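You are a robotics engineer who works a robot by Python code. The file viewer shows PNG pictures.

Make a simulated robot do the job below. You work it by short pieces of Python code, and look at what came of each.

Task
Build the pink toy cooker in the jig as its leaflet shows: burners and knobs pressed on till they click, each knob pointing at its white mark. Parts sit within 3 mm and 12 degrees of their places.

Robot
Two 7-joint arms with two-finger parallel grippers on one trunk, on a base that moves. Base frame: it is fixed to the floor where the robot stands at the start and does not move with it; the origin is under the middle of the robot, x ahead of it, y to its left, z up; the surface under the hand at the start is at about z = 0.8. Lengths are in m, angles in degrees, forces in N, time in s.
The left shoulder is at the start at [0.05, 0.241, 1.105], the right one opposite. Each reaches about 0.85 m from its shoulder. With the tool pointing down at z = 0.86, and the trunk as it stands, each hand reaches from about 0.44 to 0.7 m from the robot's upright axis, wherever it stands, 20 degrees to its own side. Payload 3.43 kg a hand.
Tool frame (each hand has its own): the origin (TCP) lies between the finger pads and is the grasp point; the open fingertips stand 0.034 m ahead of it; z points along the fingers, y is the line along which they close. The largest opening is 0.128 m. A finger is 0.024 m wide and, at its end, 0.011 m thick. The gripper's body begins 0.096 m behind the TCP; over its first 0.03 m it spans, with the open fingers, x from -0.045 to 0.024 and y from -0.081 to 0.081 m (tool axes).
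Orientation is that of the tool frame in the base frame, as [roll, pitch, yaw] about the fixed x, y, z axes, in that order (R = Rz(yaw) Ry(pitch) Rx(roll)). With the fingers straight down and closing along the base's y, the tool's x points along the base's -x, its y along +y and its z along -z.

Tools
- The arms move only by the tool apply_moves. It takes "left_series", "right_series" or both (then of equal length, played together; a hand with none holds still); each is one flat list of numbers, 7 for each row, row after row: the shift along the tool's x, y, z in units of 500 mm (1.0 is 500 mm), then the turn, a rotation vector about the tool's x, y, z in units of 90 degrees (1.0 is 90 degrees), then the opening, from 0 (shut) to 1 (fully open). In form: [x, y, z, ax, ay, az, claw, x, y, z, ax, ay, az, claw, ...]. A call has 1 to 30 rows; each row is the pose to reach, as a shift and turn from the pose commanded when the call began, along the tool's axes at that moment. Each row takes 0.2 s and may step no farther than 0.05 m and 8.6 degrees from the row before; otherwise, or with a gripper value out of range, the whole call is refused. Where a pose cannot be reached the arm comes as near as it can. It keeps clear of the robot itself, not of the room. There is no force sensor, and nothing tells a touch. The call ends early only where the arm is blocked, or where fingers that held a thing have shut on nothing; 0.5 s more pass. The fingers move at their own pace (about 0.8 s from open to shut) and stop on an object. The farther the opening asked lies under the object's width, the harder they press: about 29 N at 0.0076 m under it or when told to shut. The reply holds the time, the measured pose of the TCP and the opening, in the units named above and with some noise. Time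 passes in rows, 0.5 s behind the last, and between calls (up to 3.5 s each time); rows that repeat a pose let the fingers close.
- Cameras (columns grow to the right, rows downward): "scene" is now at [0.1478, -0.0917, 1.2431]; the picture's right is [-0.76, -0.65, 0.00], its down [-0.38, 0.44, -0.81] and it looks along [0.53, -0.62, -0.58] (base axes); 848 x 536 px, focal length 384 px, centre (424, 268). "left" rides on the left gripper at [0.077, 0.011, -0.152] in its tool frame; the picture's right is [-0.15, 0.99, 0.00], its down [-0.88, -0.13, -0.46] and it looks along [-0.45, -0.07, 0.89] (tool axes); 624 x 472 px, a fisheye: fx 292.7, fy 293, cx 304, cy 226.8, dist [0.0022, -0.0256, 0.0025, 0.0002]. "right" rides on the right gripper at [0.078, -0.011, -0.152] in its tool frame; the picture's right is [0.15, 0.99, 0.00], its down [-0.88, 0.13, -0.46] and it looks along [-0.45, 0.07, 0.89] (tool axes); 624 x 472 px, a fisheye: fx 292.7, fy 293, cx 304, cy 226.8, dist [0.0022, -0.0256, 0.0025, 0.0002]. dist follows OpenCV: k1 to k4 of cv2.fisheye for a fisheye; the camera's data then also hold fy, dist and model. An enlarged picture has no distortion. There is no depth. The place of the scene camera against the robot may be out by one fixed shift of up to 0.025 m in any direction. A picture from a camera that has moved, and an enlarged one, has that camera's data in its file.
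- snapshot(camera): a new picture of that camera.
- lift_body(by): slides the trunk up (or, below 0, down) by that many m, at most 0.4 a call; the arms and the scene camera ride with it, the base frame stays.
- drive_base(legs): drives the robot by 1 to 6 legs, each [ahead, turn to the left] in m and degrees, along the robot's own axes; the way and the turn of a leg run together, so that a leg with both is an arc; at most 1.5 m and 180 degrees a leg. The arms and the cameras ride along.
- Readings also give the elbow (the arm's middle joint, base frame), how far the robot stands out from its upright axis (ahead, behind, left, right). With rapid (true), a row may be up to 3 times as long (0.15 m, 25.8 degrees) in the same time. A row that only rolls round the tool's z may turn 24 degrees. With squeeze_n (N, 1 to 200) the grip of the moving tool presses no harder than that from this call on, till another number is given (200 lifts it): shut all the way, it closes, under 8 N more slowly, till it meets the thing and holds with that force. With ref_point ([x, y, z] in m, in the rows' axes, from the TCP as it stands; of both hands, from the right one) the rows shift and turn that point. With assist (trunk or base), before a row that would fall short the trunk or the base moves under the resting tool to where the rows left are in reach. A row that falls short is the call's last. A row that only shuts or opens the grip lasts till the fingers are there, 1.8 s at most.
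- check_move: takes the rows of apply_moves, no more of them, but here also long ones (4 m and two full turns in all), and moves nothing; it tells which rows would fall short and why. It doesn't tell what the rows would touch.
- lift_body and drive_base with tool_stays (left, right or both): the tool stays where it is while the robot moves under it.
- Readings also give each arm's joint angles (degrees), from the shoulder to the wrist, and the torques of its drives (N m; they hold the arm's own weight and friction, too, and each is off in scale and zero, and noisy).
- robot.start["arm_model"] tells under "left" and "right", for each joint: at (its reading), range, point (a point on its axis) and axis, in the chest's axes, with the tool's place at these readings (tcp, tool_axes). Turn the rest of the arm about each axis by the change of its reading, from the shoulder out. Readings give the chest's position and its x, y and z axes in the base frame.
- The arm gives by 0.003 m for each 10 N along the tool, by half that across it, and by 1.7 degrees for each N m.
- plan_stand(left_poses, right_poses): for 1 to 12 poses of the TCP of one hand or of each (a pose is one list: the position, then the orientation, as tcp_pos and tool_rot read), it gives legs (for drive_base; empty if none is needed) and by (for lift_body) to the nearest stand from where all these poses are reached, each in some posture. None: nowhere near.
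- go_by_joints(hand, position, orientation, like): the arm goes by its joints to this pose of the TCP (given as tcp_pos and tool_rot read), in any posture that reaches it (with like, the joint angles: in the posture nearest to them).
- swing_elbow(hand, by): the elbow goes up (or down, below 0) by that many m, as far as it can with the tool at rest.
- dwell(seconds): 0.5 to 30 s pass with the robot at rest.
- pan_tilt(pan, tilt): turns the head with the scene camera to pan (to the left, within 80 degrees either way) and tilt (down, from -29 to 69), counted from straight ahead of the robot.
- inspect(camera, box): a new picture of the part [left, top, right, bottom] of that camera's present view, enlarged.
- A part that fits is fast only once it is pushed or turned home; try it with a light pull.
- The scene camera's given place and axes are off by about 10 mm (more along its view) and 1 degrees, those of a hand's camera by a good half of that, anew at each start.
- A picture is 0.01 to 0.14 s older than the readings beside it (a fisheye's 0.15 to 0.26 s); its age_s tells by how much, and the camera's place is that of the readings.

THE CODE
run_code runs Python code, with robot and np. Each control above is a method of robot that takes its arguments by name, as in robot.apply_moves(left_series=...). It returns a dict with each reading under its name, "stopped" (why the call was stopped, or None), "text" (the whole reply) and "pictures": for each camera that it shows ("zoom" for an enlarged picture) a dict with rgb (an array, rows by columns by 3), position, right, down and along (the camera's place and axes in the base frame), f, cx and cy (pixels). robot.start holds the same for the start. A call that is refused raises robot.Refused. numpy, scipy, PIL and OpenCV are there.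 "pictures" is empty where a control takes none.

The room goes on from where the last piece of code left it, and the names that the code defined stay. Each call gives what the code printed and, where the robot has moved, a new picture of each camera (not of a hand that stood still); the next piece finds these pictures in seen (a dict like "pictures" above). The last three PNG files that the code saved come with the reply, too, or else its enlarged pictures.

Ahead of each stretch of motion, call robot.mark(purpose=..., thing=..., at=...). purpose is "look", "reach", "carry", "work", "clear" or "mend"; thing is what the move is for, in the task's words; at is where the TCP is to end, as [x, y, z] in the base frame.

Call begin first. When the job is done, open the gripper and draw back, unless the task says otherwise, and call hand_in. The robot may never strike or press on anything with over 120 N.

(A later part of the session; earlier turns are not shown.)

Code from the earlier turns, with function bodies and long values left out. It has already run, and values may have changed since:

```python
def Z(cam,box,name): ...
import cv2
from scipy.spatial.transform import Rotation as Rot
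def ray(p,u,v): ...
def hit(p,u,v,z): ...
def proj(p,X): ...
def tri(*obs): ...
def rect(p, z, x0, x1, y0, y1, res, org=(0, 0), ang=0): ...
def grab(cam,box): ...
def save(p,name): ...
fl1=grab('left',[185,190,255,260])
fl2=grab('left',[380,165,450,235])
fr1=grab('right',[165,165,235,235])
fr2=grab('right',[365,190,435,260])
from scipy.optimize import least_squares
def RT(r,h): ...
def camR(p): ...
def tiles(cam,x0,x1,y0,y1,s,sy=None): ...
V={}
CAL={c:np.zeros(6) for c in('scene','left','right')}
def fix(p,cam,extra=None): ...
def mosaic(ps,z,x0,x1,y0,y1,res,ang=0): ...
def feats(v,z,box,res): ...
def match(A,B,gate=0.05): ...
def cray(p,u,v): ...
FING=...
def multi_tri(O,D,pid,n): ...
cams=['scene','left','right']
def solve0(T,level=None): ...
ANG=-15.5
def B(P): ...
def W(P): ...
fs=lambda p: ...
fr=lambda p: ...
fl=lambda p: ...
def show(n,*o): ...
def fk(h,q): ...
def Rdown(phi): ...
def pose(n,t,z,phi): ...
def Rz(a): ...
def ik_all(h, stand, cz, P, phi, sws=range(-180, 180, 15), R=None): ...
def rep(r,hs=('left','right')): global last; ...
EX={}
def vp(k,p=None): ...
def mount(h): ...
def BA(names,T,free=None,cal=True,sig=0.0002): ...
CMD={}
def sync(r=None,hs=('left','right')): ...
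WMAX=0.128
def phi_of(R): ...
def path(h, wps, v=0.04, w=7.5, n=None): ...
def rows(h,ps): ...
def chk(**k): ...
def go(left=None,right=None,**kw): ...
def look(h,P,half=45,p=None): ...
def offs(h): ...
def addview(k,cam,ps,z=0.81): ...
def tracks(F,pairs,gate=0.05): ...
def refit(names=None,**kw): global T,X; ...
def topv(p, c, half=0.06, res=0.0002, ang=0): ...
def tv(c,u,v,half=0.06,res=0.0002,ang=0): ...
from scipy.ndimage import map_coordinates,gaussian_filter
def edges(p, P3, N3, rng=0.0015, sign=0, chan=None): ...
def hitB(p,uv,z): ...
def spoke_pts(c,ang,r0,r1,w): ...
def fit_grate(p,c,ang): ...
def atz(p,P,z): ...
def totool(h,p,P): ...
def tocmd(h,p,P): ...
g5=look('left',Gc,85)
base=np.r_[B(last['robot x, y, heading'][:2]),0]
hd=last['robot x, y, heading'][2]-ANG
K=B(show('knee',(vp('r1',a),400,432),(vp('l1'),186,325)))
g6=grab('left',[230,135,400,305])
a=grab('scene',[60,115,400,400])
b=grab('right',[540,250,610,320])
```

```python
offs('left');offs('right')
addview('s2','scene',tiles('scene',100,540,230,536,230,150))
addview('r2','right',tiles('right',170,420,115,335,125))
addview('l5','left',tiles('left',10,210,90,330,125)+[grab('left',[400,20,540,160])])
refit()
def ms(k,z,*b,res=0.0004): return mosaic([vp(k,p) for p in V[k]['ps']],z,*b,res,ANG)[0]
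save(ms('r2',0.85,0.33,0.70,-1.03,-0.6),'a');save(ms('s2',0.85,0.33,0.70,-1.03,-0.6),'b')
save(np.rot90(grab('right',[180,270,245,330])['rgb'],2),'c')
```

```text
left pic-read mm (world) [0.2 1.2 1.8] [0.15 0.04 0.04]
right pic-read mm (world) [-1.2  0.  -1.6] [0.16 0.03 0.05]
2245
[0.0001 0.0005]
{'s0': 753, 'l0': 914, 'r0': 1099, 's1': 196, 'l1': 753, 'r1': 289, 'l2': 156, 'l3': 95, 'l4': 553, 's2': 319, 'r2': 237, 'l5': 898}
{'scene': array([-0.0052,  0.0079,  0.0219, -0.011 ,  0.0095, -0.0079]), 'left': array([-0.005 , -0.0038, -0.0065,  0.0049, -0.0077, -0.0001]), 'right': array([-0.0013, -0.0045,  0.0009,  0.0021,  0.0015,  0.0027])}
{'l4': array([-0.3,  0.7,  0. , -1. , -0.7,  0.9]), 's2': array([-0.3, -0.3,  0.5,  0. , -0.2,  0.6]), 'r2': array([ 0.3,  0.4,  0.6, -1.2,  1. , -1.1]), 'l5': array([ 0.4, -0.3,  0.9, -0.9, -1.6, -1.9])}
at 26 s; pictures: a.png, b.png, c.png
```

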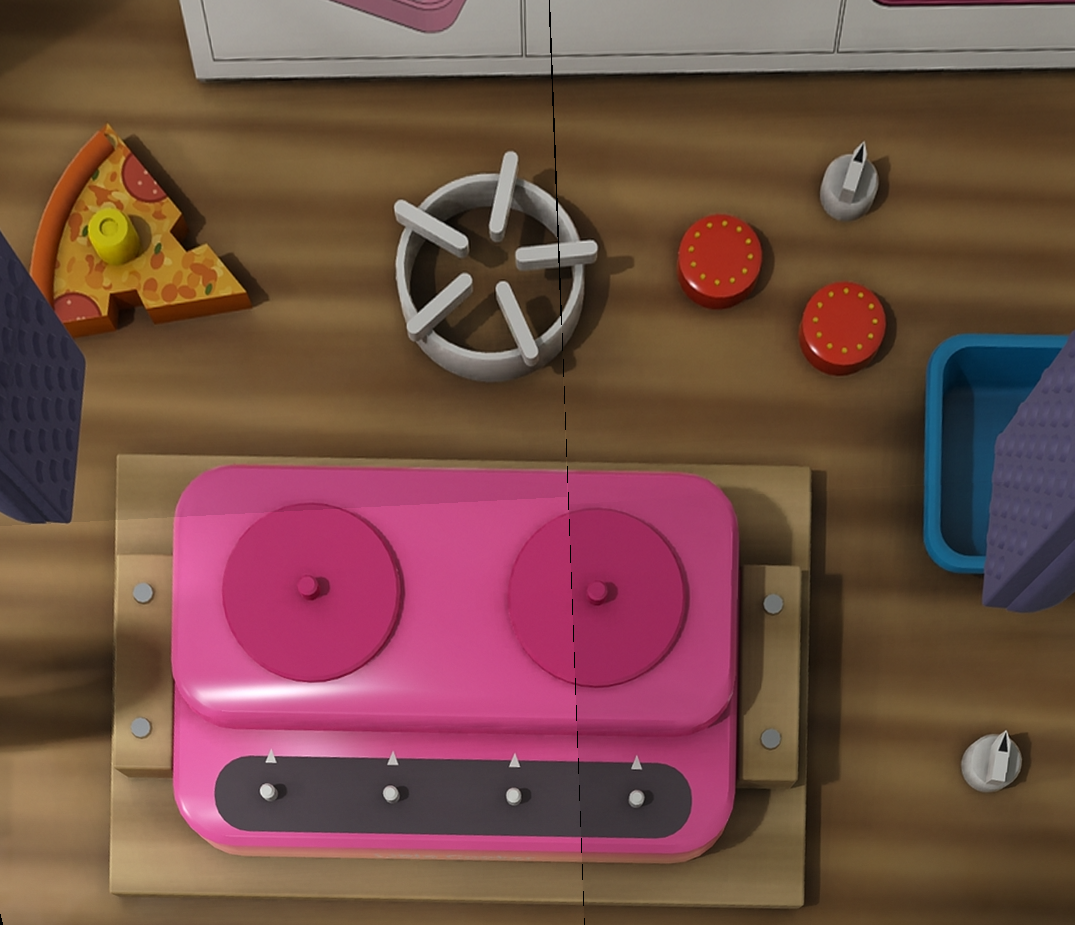

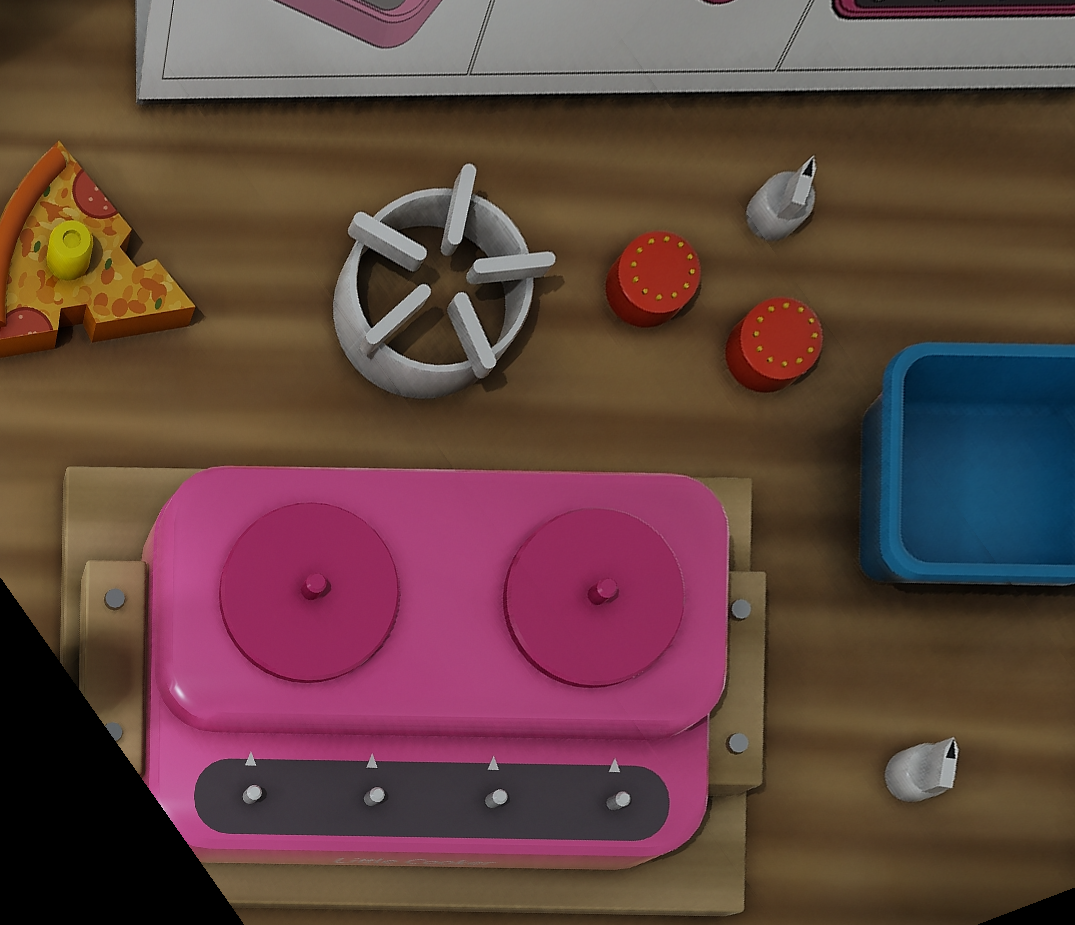

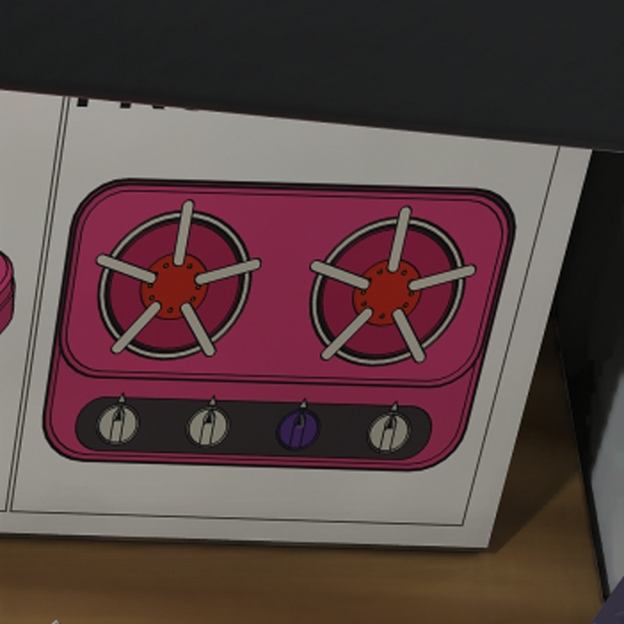

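```python
def mp(u,v): return np.array([0.70-v*0.0004,-0.6-u*0.0004,0.85])
pa,pb=vp('r2'),vp('s2');M={}
def two(n,a,b):
    oa,ob=B(pa['position']),B(pb['position']);D=np.array([mp(*a)-oa,mp(*b)-ob]);D/=np.linalg.norm(D,axis=1)[:,None]
    Xx,e=multi_tri(np.array([oa,ob]),D,np.array([0,0]),1);M[n]=Xx[0];print(n,Xx[0],np.linalg.norm(e[0]).round(4))
two('pinL',(307.5,585.5),(316,584));two('pinR',(597,591.5),(607,588.5))
two('discL',(311.5,592),(310.5,591));two('discR',(597,597),(595,597))
two('p1',(267,791),(254.5,793));two('p2',(390,793),(377,795));two('p3',(513.5,795.5),(500,797));two('p4',(637,798),(623,799))
two('m1',(271,757),(250.5,760));two('m4',(637,763.5),(614.5,766.5))
two('red1',(721.5,254),(660,271.5));two('red2',(845,321),(782,337))
two('kb tip',(864,142),(815,156));two('kb tail',(848,193),(799,205))
two('kr tip',(1006,731),(953,738));two('kr tail',(1000,782),(947,790))
two('gr',(511,152),(469,164));two('gr2',(597,247),(555,259));two('jig',(117,455),(67,467));two('tray',(925,450),(886,460));two('pizza',(247,292),(195,308))
def circ(p,c,r,rng=0.0015,sign=0,chan=None,arc=None,fixr=False,v=True):
    x=np.array([c[0],c[1],r]);z=c[2];cam=B(p['position'])
    for rg in(rng,rng/2):
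        a=np.radians(np.arange(0,360,3.));N=np.c_[np.cos(a),np.sin(a),0*a]
        if arc is not None:
            d=np.r_[x[:2]-cam[:2],0];d/=np.linalg.norm(d);N=N[(N@d>=arc[0])&(N@d<=arc[1])]
        uv,g=edges(p,np.r_[x[:2],z]+x[2]*N,N,rg,sign,chan);E=hitB(p,uv[g>0.3*np.median(g)],z)
        s=least_squares(lambda x:np.r_[np.hypot(*(E[:,:2]-x[:2]).T)-x[2],(x[2]-r)*(1000 if fixr else 0)],x,loss='cauchy',f_scale=0.00015);x=s.x
    if v:print('circle',(x*1000).round(2),'res',np.median(np.abs(s.fun)).round(6),'r/h',round(x[2]/(cam[2]-z),5))
    return x
def dots(p,c):
    im=topv(p,c,0.022,0.0001);hs=cv2.cvtColor(im,cv2.COLOR_RGB2HSV);yy,xx=np.mgrid[:440,:440]
    red=(((hs[...,0]<9)|(hs[...,0]>175))&(hs[...,1]>120)).astype(np.uint8);red=cv2.morphologyEx(red,cv2.MORPH_CLOSE,cv2.getStructuringElement(cv2.MORPH_ELLIPSE,(35,35)))
    m=((hs[...,0]>13)&(hs[...,0]<35)&(hs[...,1]>120)&(red>0)).astype(np.uint8)
    n,lab,st,ce=cv2.connectedComponentsWithStats(m);ce=ce[1:][(st[1:,4]>120)&(st[1:,4]<900)]
    E=np.array([tv(c,u+.5,v+.5,0.022,0.0001) for u,v in ce])
    s=least_squares(lambda x:np.hypot(*(E[:,:2]-x[:2]).T)-x[2],np.r_[E.mean(0)[:2],0.012],loss='cauchy',f_scale=0.0002);x=s.x
    a=np.degrees(np.angle(np.exp(12j*np.arctan2(E[:,1]-x[1],E[:,0]-x[0])).mean())/12)
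    print('dots',len(E),(x*1000).round(2),'ang',round(a,1),'r/h',round(x[2]/(p['position'][2]-c[2]),5));return np.r_[x,a]
ZZ={}
for n in('red1','red2','discL','discR'):
    ZZ[n]=(vp('r2',look('right',M[n],32)),vp('s2',look('scene',M[n],65)))
    print(n)
    for p in ZZ[n]:
        if n[0]=='r':dots(p,M[n])
        else: circ(p,M[n],0.0355);circ(p,M['pin'+n[-1]],0.004)
save(ZZ['red1'][1],'a');save(ZZ['discL'][1],'b');save(look('scene',M['p3'],65),'c')
```

```text
pinL [ 0.4635 -0.7242  0.8561] 0.0
pinR [ 0.4612 -0.8385  0.8567] 0.0002
discL [ 0.4636 -0.7244  0.8494] 0.0002
discR [ 0.4618 -0.8388  0.8487] 0.0001
p1 [ 0.3855 -0.7047  0.8406] 0.0
p2 [ 0.3847 -0.7548  0.8405] 0.0
p3 [ 0.3838 -0.8051  0.8405] 0.0001
p4 [ 0.3829 -0.8554  0.8405] 0.0002
m1 [ 0.4009 -0.705   0.8344] 0.0001
m4 [ 0.3982 -0.8558  0.8344] 0.0001
red1 [ 0.6259 -0.8944  0.8056] 0.0002
red2 [ 0.5967 -0.9479  0.8059] 0.0001
kb tip [ 0.6669 -0.9536  0.8166] 0.0
kb tail [ 0.6456 -0.9468  0.8164] 0.0002
kr tip [ 0.4166 -1.0147  0.8149] 0.0001
kr tail [ 0.3945 -1.0121  0.8148] 0.0002
gr [ 0.6612 -0.8033  0.819 ] 0.0001
gr2 [ 0.6202 -0.8398  0.8196] 0.0001
jig [ 0.5378 -0.6325  0.808 ] 0.0001
tray [ 0.5318 -0.9774  0.8242] 0.0004
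pizza [ 0.6082 -0.6888  0.8076] 0.0002
red1
dots 12 [ 626.72 -893.97   12.92] ang -7.4 r/h 0.02301
dots 12 [ 627.01 -895.28   12.95] ang -7.3 r/h 0.02707
red2
dots 12 [ 597.17 -947.89   12.91] ang -1.5 r/h 0.023
dots 12 [ 597.44 -949.07   12.96] ang -1.6 r/h 0.02712
discL
circle [ 463.56 -724.69   36.16] res 0.000113 r/h 0.06983
circle [ 463.59 -723.81    3.69] res 0.000127 r/h 0.00722
circle [ 463.16 -723.88   36.21] res 0.000107 r/h 0.08334
circle [ 463.9  -724.02    3.8 ] res 6.4e-05 r/h 0.00887
discR
circle [ 461.68 -839.09   36.36] res 0.000184 r/h 0.07012
circle [ 461.35 -838.23    3.67] res 0.000115 r/h 0.00719
circle [ 462.1  -838.75   35.55] res 7.1e-05 r/h 0.08167
circle [ 461.61 -838.25    3.78] res 0.000106 r/h 0.00884
at 26 s; pictures: a.png, b.png, c.png
```

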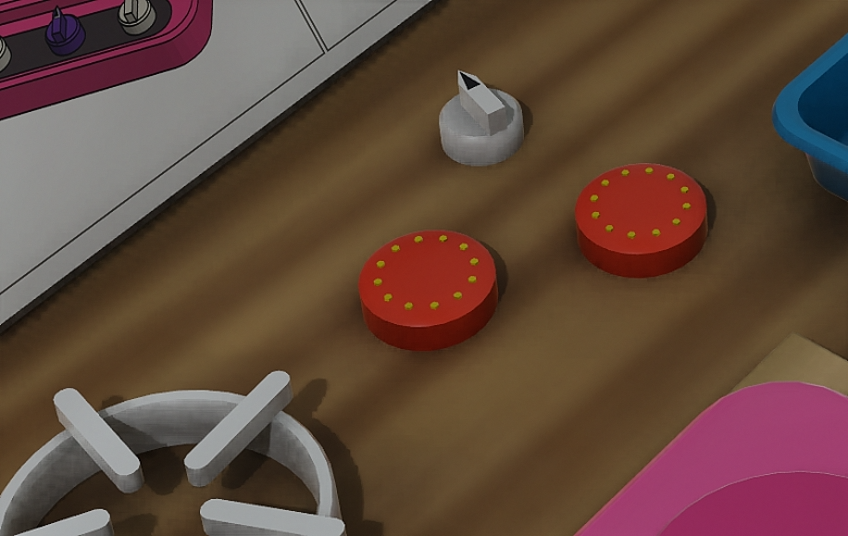

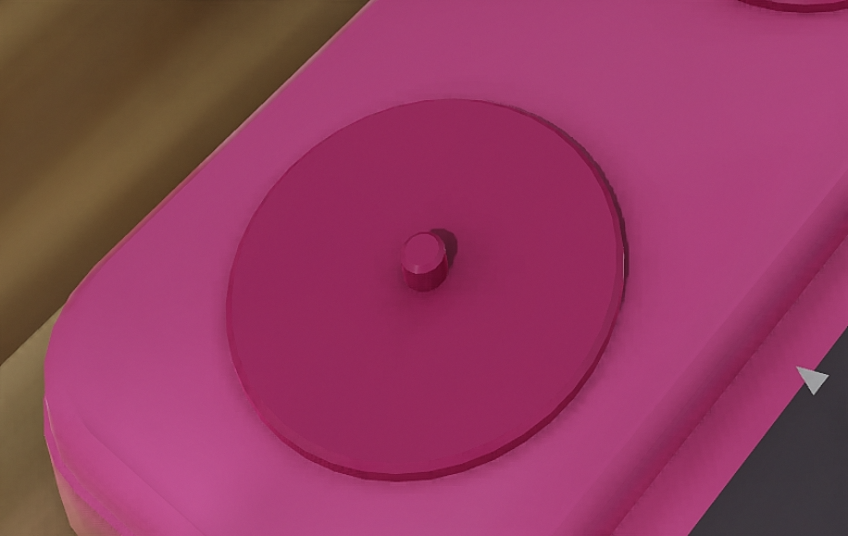

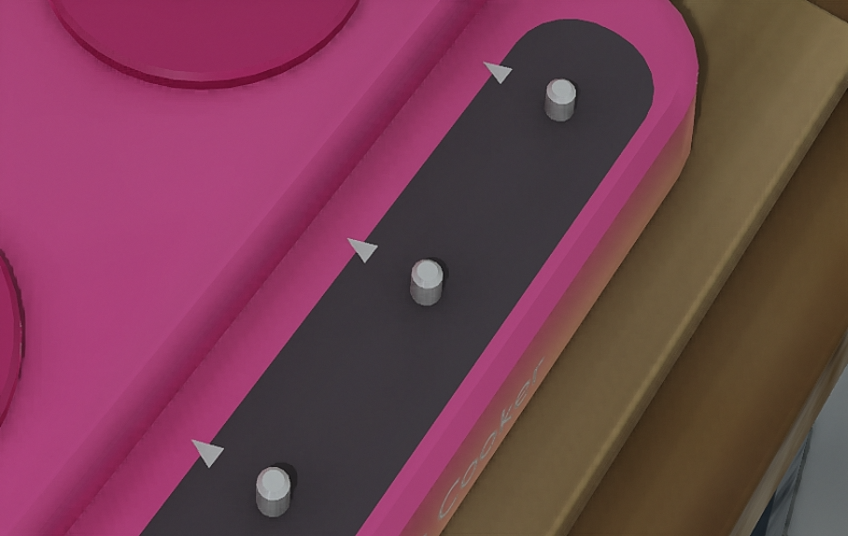

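```python
P=path('right',[(0.50,-0.885,1.07,12,0.085),(0.595,-0.947,0.885,28.5,0.054)]);chk(right=P)
robot.mark(purpose='reach',thing='red burner',at=list(W([0.597,-0.948,0.837])))
r=go(right=P);offs('right')
h1=look('right',M['red2'],60);save(h1,'a');x=dots(fr(h1),M['red2'])
```

```text
every row is in reach
t 29.5 stopped None base [ 0.105  -0.4525] -5.3 chest z 1.1661 out [0.587, 0.28, 0.531, 0.529]
  right [ 0.5939 -0.9463  0.884 ] [-180.0, -0.1] phi 28.5 w 0.053 elbow [ 0.3176 -0.9321  1.2439] q [-64.7, 133.5, 33.3, 69.5, 122.5, -63.6, -27.3] tq [13.0, 3.87, 4.09, -3.3, 0.08, -0.05, -0.04]
  meas-cmd mm [-1.1  0.7 -1. ] deg [ 0.   0.1 -0. ]
right pic-read mm (world) [ 0.3 -1.4 -0.1] [-0.01 -0.02 -0.07]
dots 12 [ 598.12 -945.88   13.05] ang -1.5 r/h 0.0574
at 30 s; pictures: scene, right, a.png
```

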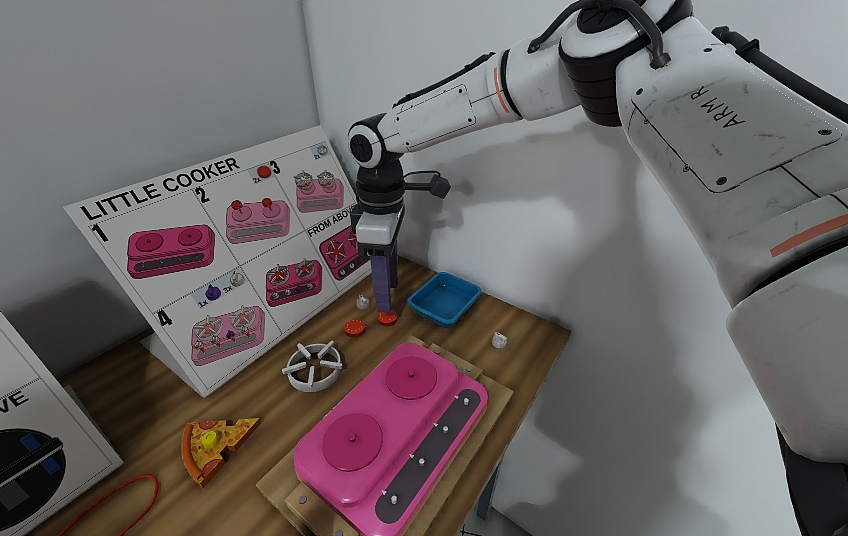

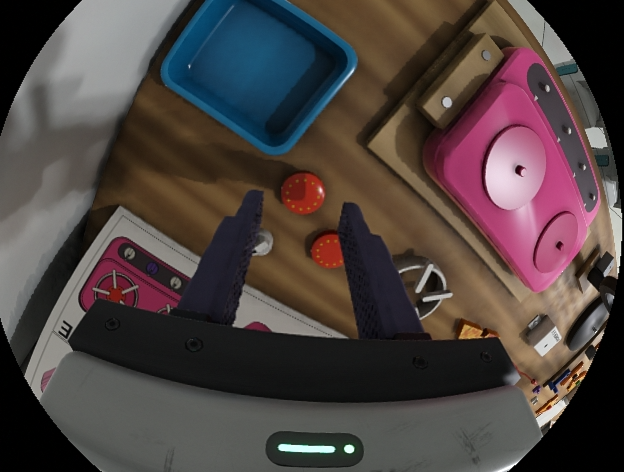

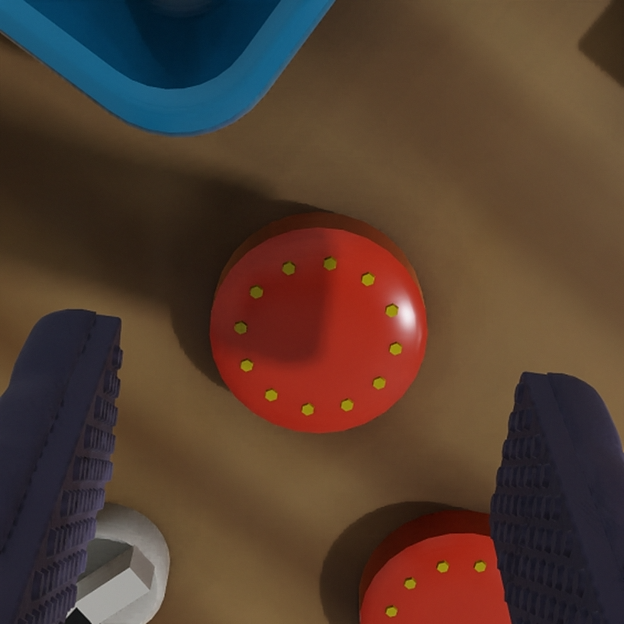

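```python
f1=grab('right',[225,165,295,235]);f2=grab('right',[315,175,385,245]);save(np.hstack([f1['rgb'],f2['rgb']]),'a')
addview('r3','right',[grab('right',[60,195,200,335]),grab('right',[380,10,520,150]),grab('right',[470,60,610,200]),grab('right',[400,200,560,360]),h1])
sv=look('scene',(0.595,-0.947,0.835),62);save(sv,'b')
def fpos(h,p,u,v,z=0.034):
    R,t=mount(h);d=R@cray(p,u,v);return t+d*(z-t[2])/d[2]
print(fpos('right',fr1,412,207),fpos('right',fr2,254,190));print(fpos('right',h1,120,318),fpos('right',h1,524,374))
print(fpos('left',fl1,345,197),fpos('left',fl2,164,217));print(fpos('left',g5,101,247),fpos('left',g5,502,190))
R,t=RT(last,'right');print([proj(vp('s2',sv),t+R@[a,b,0.034]) for a in(0.012,-0.012) for b in(0.038,-0.027)])
```

```text
[ 0.0114 -0.0668  0.034 ] [0.0113 0.063  0.034 ]
[ 0.0114 -0.0294  0.034 ] [0.0112 0.0257 0.034 ]
[ 0.0106 -0.0653  0.034 ] [0.0113 0.0635 0.034 ]
[ 0.0106 -0.0414  0.034 ] [0.011  0.0401 0.034 ]
[array([448.1824, 339.2773]), array([493.9844, 168.5917]), array([349.8279, 330.9547]), array([402.9822, 161.4044])]
at 30 s; pictures: a.png, b.png
```

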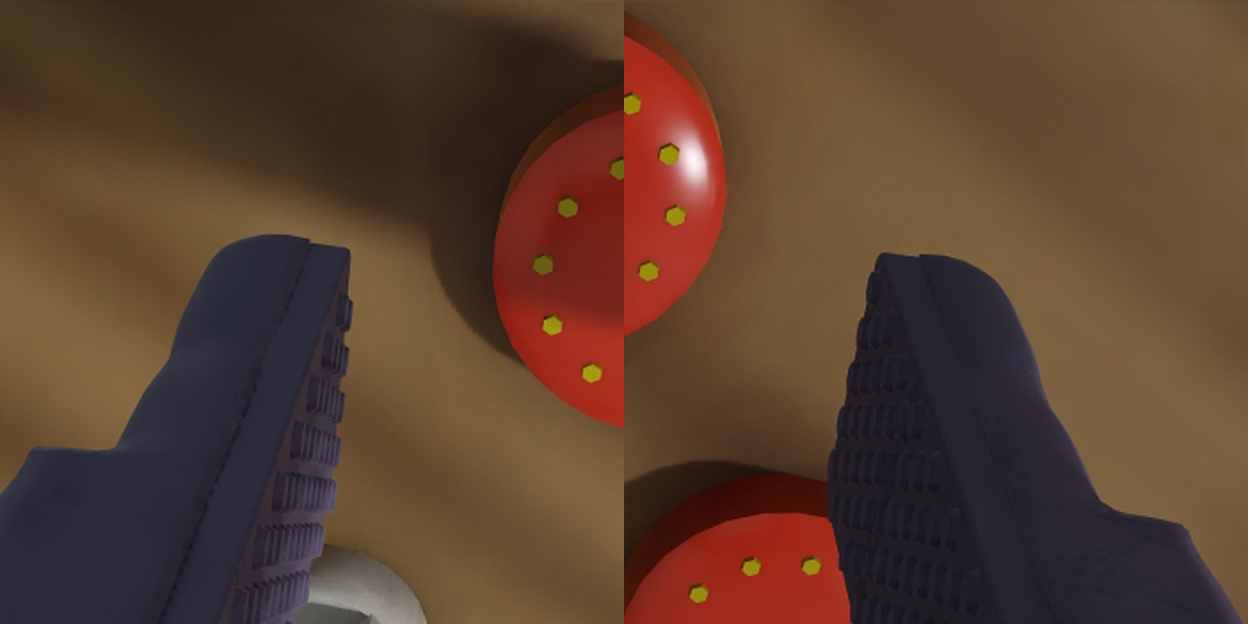

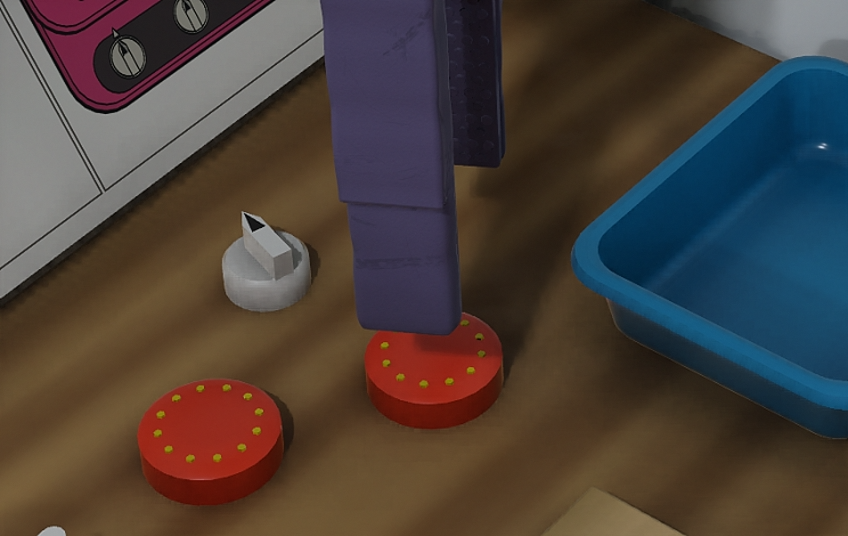

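```python
FING['right']+=[(cray(f1,349,248),(0.012,-0.0275)),(cray(f2,256,254),(0.012,0.0275))]
WB={c:np.zeros(3) for c in cams}
def fix(p,cam,extra=None):
    q=dict(p);R=Rot.from_matrix(camR(p)).as_matrix();d=CAL[cam]+(0 if extra is None else extra)
    q['position']=np.array(p['position'])+R@d[:3]+WB[cam];R2=R@Rot.from_rotvec(d[3:]).as_matrix()
    q['right'],q['down'],q['along']=R2.T;return q
def BA(names,T,free=None,cal=True,sig=0.0002):
    free=names if free is None else free
    vid=np.array([names.index(k) for t in T for k,r in t]);rr=np.array([r for t in T for k,r in t]);pid=np.array([i for i,t in enumerate(T) for _ in t])
    n0=27 if cal else 0
    def model(x):
        if cal:
            for i,c in enumerate(cams): CAL[c]=x[6*i:6*i+6].copy();WB[c]=x[18+3*i:21+3*i].copy()
        for i,k in enumerate(free): EX[k]=x[n0+6*i:n0+6*i+6].copy()
        qs=[vp(k) for k in names]
        return multi_tri(np.array([q['position'] for q in qs])[vid],np.einsum('nij,nj->ni',np.array([camR(q) for q in qs])[vid],rr),pid,len(T))
    def res(x):
        X,e=model(x);e=e/sig;n2=(e**2).sum(1)[:,None]+1e-12;e=e*np.sqrt(np.log1p(n2)/n2)
        o=[e.ravel()*0.6,(x[n0:].reshape(-1,6)/[.0006,.0006,.0006,.002,.002,.002]).ravel()]
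        if cal:
            o+=[x[0:3]/0.012,x[3:6]/0.012,x[6:9]/0.005,x[9:12]/0.007,x[12:15]/0.005,x[15:18]/0.007,x[18:21]/0.004,x[21:27]/0.001]
            for h in('left','right'):
                R,t=mount(h)
                for r,(a,b) in FING[h]:
                    d=R@r;q=t+d*(0.034-t[2])/d[2];o.append([(q[0]-a*0.96)/0.0007,(q[1]-b)/0.0002])
        return np.concatenate(o)
    x0=np.concatenate(([CAL[c] for c in cams]+[WB[c] for c in cams] if cal else [])+[EX.get(k,np.zeros(6)) for k in free])
    s=least_squares(res,x0,x_scale=0.01,max_nfev=40);X,e=model(s.x)
    err=np.zeros(len(T));np.maximum.at(err,pid,np.linalg.norm(e,axis=1));return X,err
# keep raw rays of the measured points so that they follow later fits
RAYS={n:[(k,camR(vp(k)).T@(W(P)-vp(k)['position'])) for k in('r2','s2')] for n,P in M.items()}
def remeasure():
    for n,ob in RAYS.items():
        M[n]=B(multi_tri(np.array([vp(k)['position'] for k,r in ob]),np.array([camR(vp(k))@r/np.linalg.norm(r) for k,r in ob]),np.zeros(len(ob),int),1)[0][0])
refit();print(WB);remeasure()
for n in M:print(n,M[n])
p=vp('r3',h1);x=dots(p,M['red2']);print('from r2',0.023*(vp('r2')['position'][2]-M['red2'][2]),0.0271*(vp('s2')['position'][2]-M['red2'][2]))
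redc=lambda im:((im[...,0]-im[...,1])/(im.sum(2)+10))[...,None]*255
c=circ(p,np.r_[x[:2],M['red2'][2]-0.0003],0.017,sign=-1,chan=redc,arc=(0.2,1))
for dz in(0.008,0.009,0.010):circ(p,np.r_[x[:2],M['red2'][2]-0.0003-dz],c[2],sign=-1,chan=redc,arc=(-1,-0.3),fixr=True)
print(tocmd('right',p,np.r_[x[:2],M['red2'][2]]),B(CMD['right'][1]))
```

```text
2262
[0.0001 0.0005]
{'s0': 761, 'l0': 913, 'r0': 1099, 's1': 203, 'l1': 755, 'r1': 290, 'l2': 156, 'l3': 95, 'l4': 552, 's2': 321, 'r2': 247, 'l5': 899, 'r3': 109}
{'scene': array([-0.0025,  0.0019,  0.0242, -0.012 ,  0.0104, -0.0072]), 'left': array([-0.0041, -0.0041, -0.0085,  0.005 , -0.0088,  0.0013]), 'right': array([ 0.0006, -0.0042,  0.0006,  0.0033,  0.001 ,  0.0039])}
{'s2': array([-0.1, -0.3,  0.3,  0.1,  0.5, -0. ]), 'r2': array([ 0.4,  0.4,  0.2, -1.6,  1.5, -1.2]), 'l5': array([ 0.9, -0.4,  0.9, -1. , -1.6, -2. ]), 'r3': array([ 0.2, -0.4,  0.3,  1.5,  0.4,  0.2])}
{'scene': array([ 0.0012,  0.0077, -0.0017]), 'left': array([ 0.0005, -0.0005, -0.0004]), 'right': array([-0.0006, -0.    ,  0.0005])}
pinL [ 0.4623 -0.7224  0.8581]
pinR [ 0.4598 -0.8366  0.8588]
discL [ 0.4624 -0.7226  0.8514]
discR [ 0.4603 -0.8368  0.8508]
p1 [ 0.3844 -0.7028  0.8427]
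p2 [ 0.3835 -0.7529  0.8426]
p3 [ 0.3826 -0.8031  0.8427]
p4 [ 0.3816 -0.8533  0.8427]
m1 [ 0.3998 -0.7031  0.8365]
m4 [ 0.3969 -0.8537  0.8366]
red1 [ 0.624  -0.8924  0.8077]
red2 [ 0.5948 -0.9458  0.808 ]
kb tip [ 0.6649 -0.9516  0.8186]
kb tail [ 0.6436 -0.9448  0.8185]
kr tip [ 0.415  -1.0122  0.8173]
kr tail [ 0.3929 -1.0097  0.8172]
gr [ 0.6594 -0.8016  0.821 ]
gr2 [ 0.6185 -0.838   0.8217]
jig [ 0.5365 -0.6309  0.8101]
tray [ 0.5299 -0.9752  0.8264]
pizza [ 0.6067 -0.6872  0.8096]
dots 12 [ 595.16 -945.13   12.94] ang -1.5 r/h 0.05731
from r2 0.012891182491287815 0.012948262435006455
circle [ 594.6  -945.52   18.08] res 3.5e-05 r/h 0.07998
circle [ 594.56 -945.67   18.08] res 3.5e-05 r/h 0.07725
circle [ 594.77 -945.53   18.08] res 4.8e-05 r/h 0.07692
circle [ 594.98 -945.35   18.08] res 5.5e-05 r/h 0.07659
[ 0.597  -0.9444  0.8091] [ 0.595 -0.947  0.885]
at 30 s; pictures: none, as the robot has not moved
```

```python
def grip(P,w): return P+[(P[-1][0],P[-1][1],w/WMAX)]
P=grip(path('right',[(0.5967,-0.9448,0.858,28.5,0.051),(0.5967,-0.9448,0.8367,28.5,0.05)],v=0.02),0.02)
robot.mark(purpose='reach',thing='red burner',at=list(P[-1][1]))
r=go(right=P);offs('right')
h2=look('right',M['red2'],50);save(h2,'a');x=dots(fr(h2),M['red2'])
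save(look('scene',M['red2'],50),'b')
def toolview(h,p):
    # picture placed in a frame fixed to the tool: bench-like axes (ahead, left, up), origin at the TCP
    R,t=mount(h);q=dict(p);Rd=Rdown(0);q['position']=Rd@t;q['right'],q['down'],q['along']=(Rd@R).T;return q
RD=0.01293
def redinhand(p):
    q=toolview('right',p);z=-0.028
    for _ in range(2):
        x=dots(q,(0,0,z));z2=q['position'][2]-RD/x[2]*(q['position'][2]-z);P=atz(q,np.r_[x[:2],z],z2);z=z2
    print('in hand',P);return P
Rh=redinhand(h2)
```

```text
t 31.6 stopped None base [ 0.105  -0.4525] -5.3 chest z 1.166 out [0.589, 0.28, 0.531, 0.518]
  right [ 0.595  -0.9438  0.8369] [-180.0, -0.1] phi 28.4 w 0.0344 elbow [ 0.3544 -0.9002  1.2464] q [-66.7, 143.5, 16.2, 66.6, 141.9, -51.6, -35.9] tq [14.26, 2.39, 2.48, -3.97, -0.07, -0.08, -0.02]
  meas-cmd mm [-1.7  1.   0.2] deg [-0.   0.1  0.1]
right pic-read mm (world) [ 3.3 -1.4 -1.7] [ 0.01 -0.05 -0.17]
dots 12 [ 597.53 -944.48   12.98] ang -1.6 r/h 0.07317
dots 12 [-0.37  0.03 13.  ] ang -0.2 r/h 0.07321
dots 12 [-0.82 -0.03 12.93] ang -0.2 r/h 0.07321
in hand [-0.0008 -0.     -0.027 ]
at 32 s; pictures: scene, right, a.png, b.png
```

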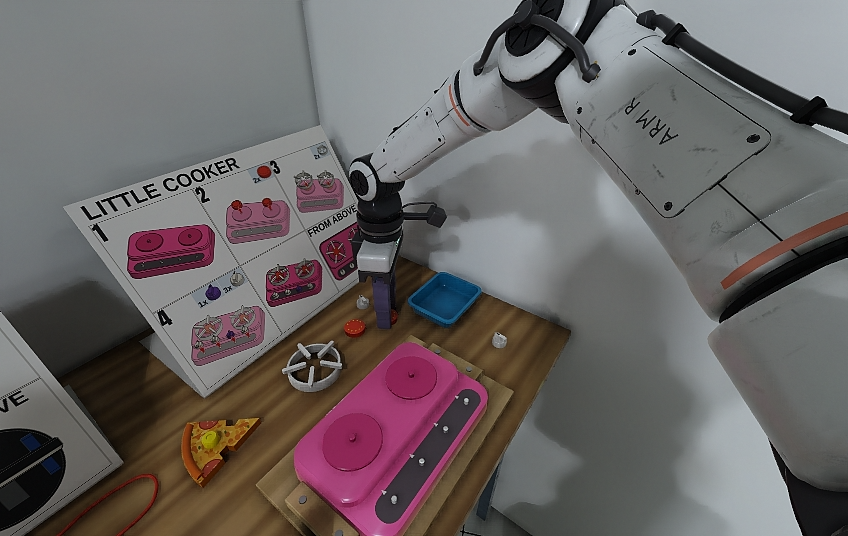

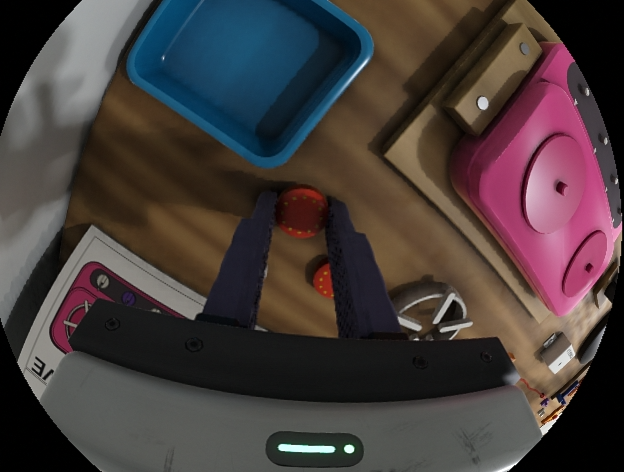

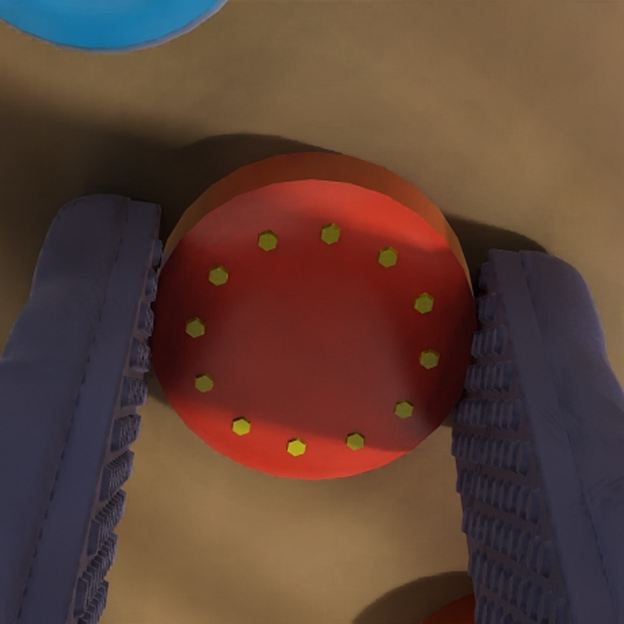

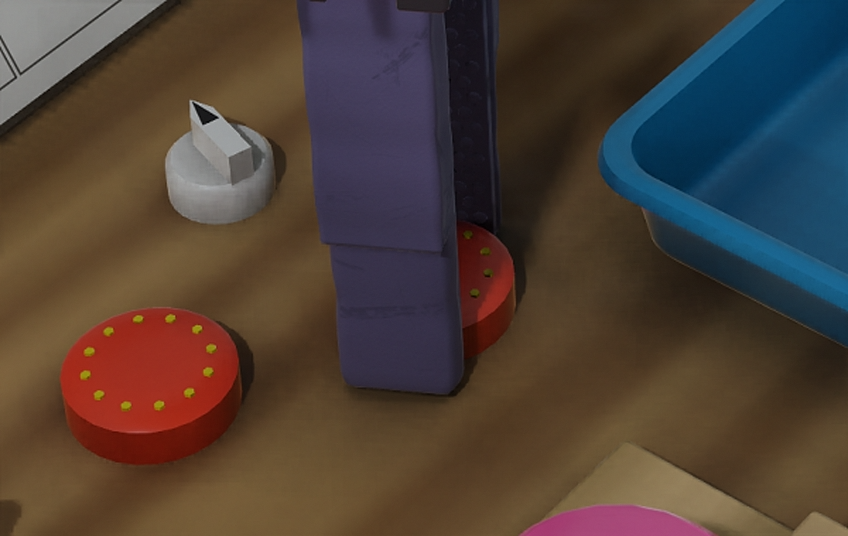

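```python
d=np.array([0.002,0.001,0.001]);T0=M['pinR']+d+[0.0011,0,0.036+0.005];p0=B(CMD['right'][1])
P=path('right',[(p0[0],p0[1],0.875,28.5),(0.545,-0.905,0.93,15),(T0[0],T0[1],T0[2]+0.015,-1.1),(*T0,-1.1)],v=0.035);chk(right=P)
robot.mark(purpose='carry',thing='red burner',at=list(P[-1][1]))
r=go(right=P);offs('right')
h3=look('right',M['discR'],70);h3b=grab('right',[225,30,465,200]);save(np.hstack([h3['rgb'],h3b['rgb']]),'a');Rh=redinhand(h3)
s3=look('scene',M['discR']+[0,0,0.005],62);save(s3,'b')
```

```text
every row is in reach
t 34.3 stopped None base [ 0.105  -0.4525] -5.3 chest z 1.1662 out [0.468, 0.28, 0.53, 0.541]
  right [ 0.4607 -0.835   0.9013] [179.8, 0.1] phi -1.4 w 0.0344 elbow [ 0.2524 -0.9378  1.3265] q [-35.2, 132.5, 10.8, 116.6, 112.7, -49.1, 31.7] tq [9.3, 6.09, 3.94, -2.21, 0.13, 0.04, 0.02]
  meas-cmd mm [-2.2  0.6  0.5] deg [-0.2 -0.1  0.3]
right pic-read mm (world) [-0.4 -0.  -1.4] [ 0.08 -0.07 -0.11]
dots 12 [-0.32  0.07 13.02] ang -0.2 r/h 0.07333
dots 12 [-0.9  -0.01 12.93] ang -0.2 r/h 0.07336
in hand [-0.0009 -0.     -0.0267]
at 34 s; pictures: scene, right, a.png, b.png
```

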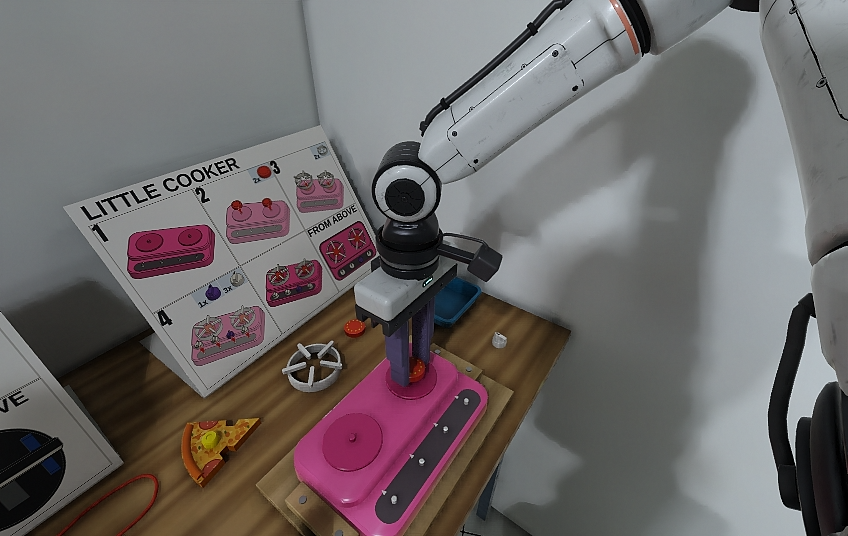

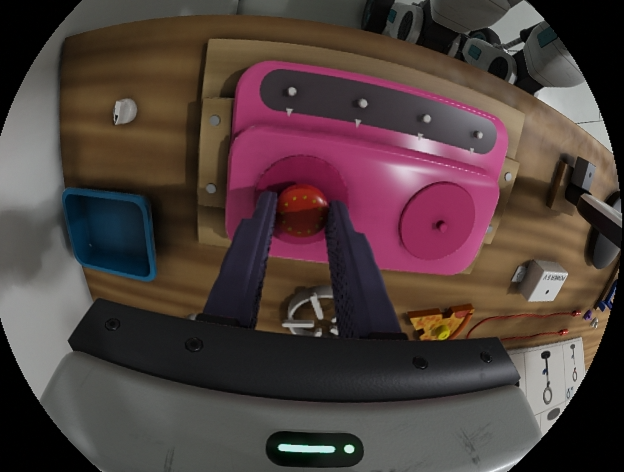

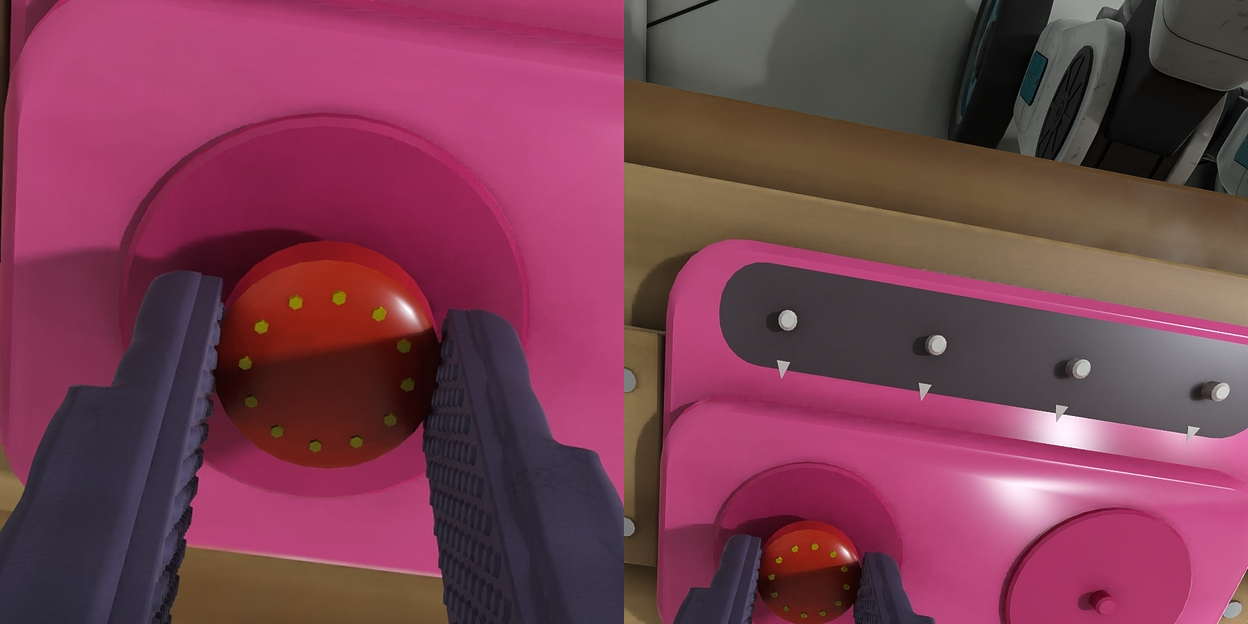

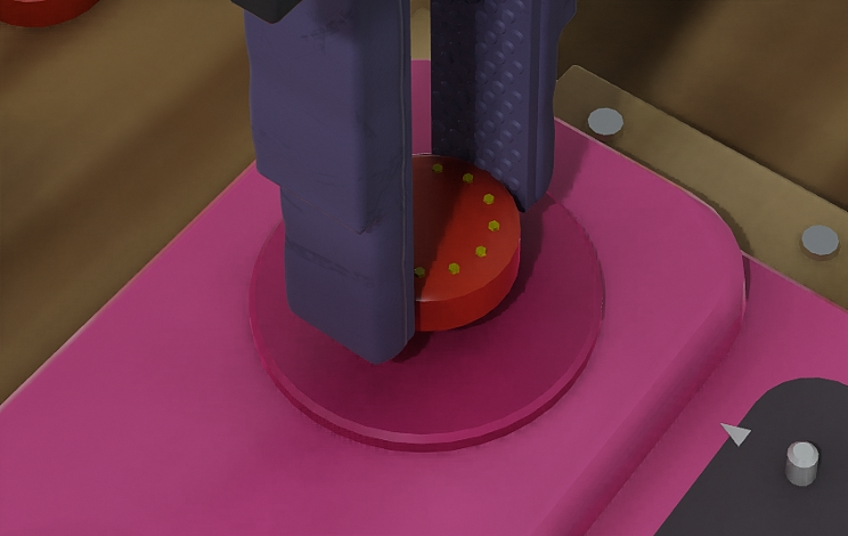

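```python
for n,(a,b) in dict(s1=((142.5,593),(115,598.5)),s2=((140.5,728),(112.5,733)),s3=((773,604),(741,609)),s4=((770.5,738.5),(738.5,743.5))).items():
    pa,pb=vp('r2'),vp('s2');two(n,a,b);M[n]+=[-0.0012,0.0019,0.002]
def blob(ps,n,c):
    c=np.array(c,float)
    for half in(0.009,0.0065):
        im=topv(ps,c,half,0.00005).astype(float)
        if (im.sum(2)==0).mean()>0.02:return None
        g=gaussian_filter(im[...,1] if n[0]=='m' else (im[...,2]-im[...,0])/(im.sum(2)+10),1.5)
        lo,hi=np.percentile(g,50),np.percentile(g,98.5)
        if hi-lo<(25 if n[0]=='m' else 0.05):return None
        k,lab,st,ce=cv2.connectedComponentsWithStats((g>(lo+hi)/2).astype(np.uint8));i=1+st[1:,4].argmax();ar=st[i,4]*0.0025
        c=tv(c,ce[i][0]+.5,ce[i][1]+.5,half,0.00005)
    if not((11<ar<18) if n[0]=='m' else (45<ar<60)):return None
    return c
def cookpics(h,which=('m1','m2','m3','m4','s1','s2','s3','s4'),half=40):
    p=robot.snapshot(camera=h)['pictures'][h];o={}
    for n in which:
        u,v=proj(fix(p,h),W(M[n]));H,Wd=p['rgb'].shape[:2]
        if 8<u<Wd-8 and 8<v<H-8:o[n]=look(h,M[n],half if h!='scene' else 62,p)
    return o
CP={'r4':cookpics('right'),'s4':cookpics('scene')}
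V['r4']=dict(cam='right',ps=[h3]+list(CP['r4'].values()),r=last);V['s4']=dict(cam='scene',ps=[s3]+list(CP['s4'].values()),r=last)
OBS={}
for k in('r2','s2','r3','r4','s4'):
    for n in('m1','m2','m3','m4','s1','s2','s3','s4'):
        ps=[vp(k,CP[k][n])] if k in CP and n in CP[k] else [vp(k,p) for p in V[k]['ps']]
        c=blob(ps,n,M[n])
        if c is not None:
            q=vp(k);rr=camR(q).T@(W(c)-q['position']);OBS.setdefault(n,[]).append((k,rr/np.linalg.norm(rr)));print(k,n,((c-M[n])*1000).round(2)[:2],end='; ')
    print()
save(np.hstack([topv(vp('r4',h3),M['discR'],0.045,0.00015),topv(vp('s4',s3),M['discR'],0.045,0.00015)]),'a')
```

```text
s1 [ 0.4708 -0.6501  0.828 ] 0.0001
s2 [ 0.4146 -0.6491  0.8275] 0.0
s3 [ 0.4662 -0.9129  0.8282] 0.0001
s4 [ 0.41   -0.9119  0.8281] 0.0001
Traceback (most recent call last):
  File "code33", line 22, in <module>
    CP={'r4':cookpics('right'),'s4':cookpics('scene')}
             ~~~~~~~~^^^^^^^^^
  File "code33", line 19, in cookpics
    u,v=proj(fix(p,h),W(M[n]));H,Wd=p['rgb'].shape[:2]
                        ~^^^
KeyError: 'm2'
at 34 s; pictures: 186_zoom.png
```

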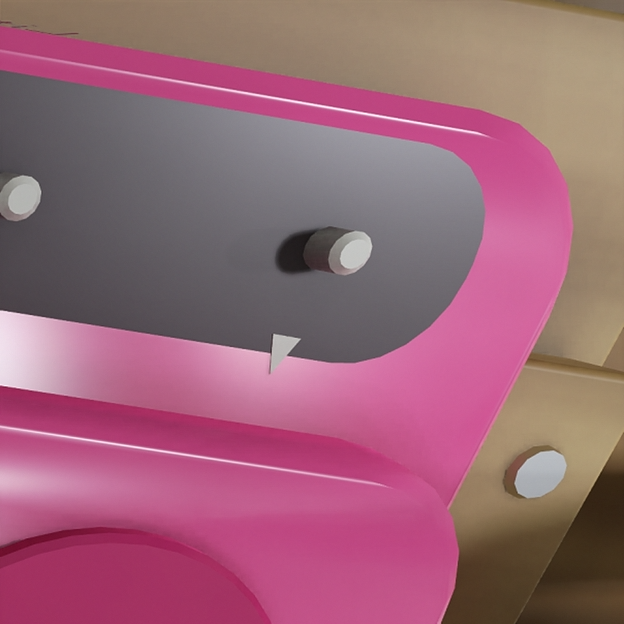

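```python
M['m2']=(2*M['m1']+M['m4'])/3;M['m3']=(M['m1']+2*M['m4'])/3
CP={'r4':cookpics('right'),'s4':cookpics('scene')}
V['r4']=dict(cam='right',ps=[h3]+list(CP['r4'].values()),r=last);V['s4']=dict(cam='scene',ps=[s3]+list(CP['s4'].values()),r=last)
OBS={}
for k in('r2','s2','r3','r4','s4'):
    for n in('m1','m2','m3','m4','s1','s2','s3','s4'):
        ps=[vp(k,CP[k][n])] if k in CP and n in CP[k] else [vp(k,p) for p in V[k]['ps']]
        c=blob(ps,n,M[n])
        if c is not None:
            q=vp(k);rr=camR(q).T@(W(c)-q['position']);OBS.setdefault(n,[]).append((k,rr/np.linalg.norm(rr)));print(k,n,((c-M[n])*1000).round(2)[:2],end='; ')
    print()
save(np.hstack([topv(vp('r4',h3),M['discR'],0.045,0.00015),topv(vp('s4',s3),M['discR'],0.045,0.00015)]),'a')
hL=look('right',M['discL'],55);sL=look('scene',M['discL'],62)
save(np.hstack([topv(vp('r4',hL),M['discL'],0.045,0.00015),topv(vp('s4',sL),M['discL'],0.045,0.00015)]),'b')
```

```text
r2 m1 [-0.19  0.15]; r2 m2 [-0.25  0.21]; r2 m3 [-0.23  0.29]; r2 m4 [-0.24  0.31]; r2 s1 [ 0.3  -0.06]; r2 s2 [0.59 0.19]; r2 s3 [-0.19  0.35]; r2 s4 [0.03 0.34]; 
s2 m1 [-0.05  0.06]; s2 m2 [-0.04  0.07]; s2 m3 [-0.1   0.07]; s2 m4 [-0.13  0.11]; s2 s1 [0.47 0.02]; s2 s3 [0.   0.18]; s2 s4 [0.16 0.19]; 
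r3 m2 [-1.18  1.3 ]; r3 m3 [-1.02  1.31]; r3 m4 [-0.91  1.06]; r3 s3 [-0.04  0.49]; r3 s4 [-0.14  0.52]; 
r4 m1 [0.59 2.51]; r4 m3 [-0.74  1.78]; r4 m4 [-1.17  1.75]; r4 s1 [1.29 1.29]; r4 s2 [1.39 2.16]; r4 s3 [-1.51  1.2 ]; r4 s4 [-1.31  1.69]; 
s4 m1 [-0.3   0.49]; s4 m2 [-0.33  0.51]; s4 m3 [-0.27  0.54]; s4 m4 [-0.32  0.61]; s4 s1 [0.18 0.45]; s4 s3 [-0.18  0.68]; s4 s4 [-0.1   0.72];
at 34 s; pictures: a.png, b.png
```

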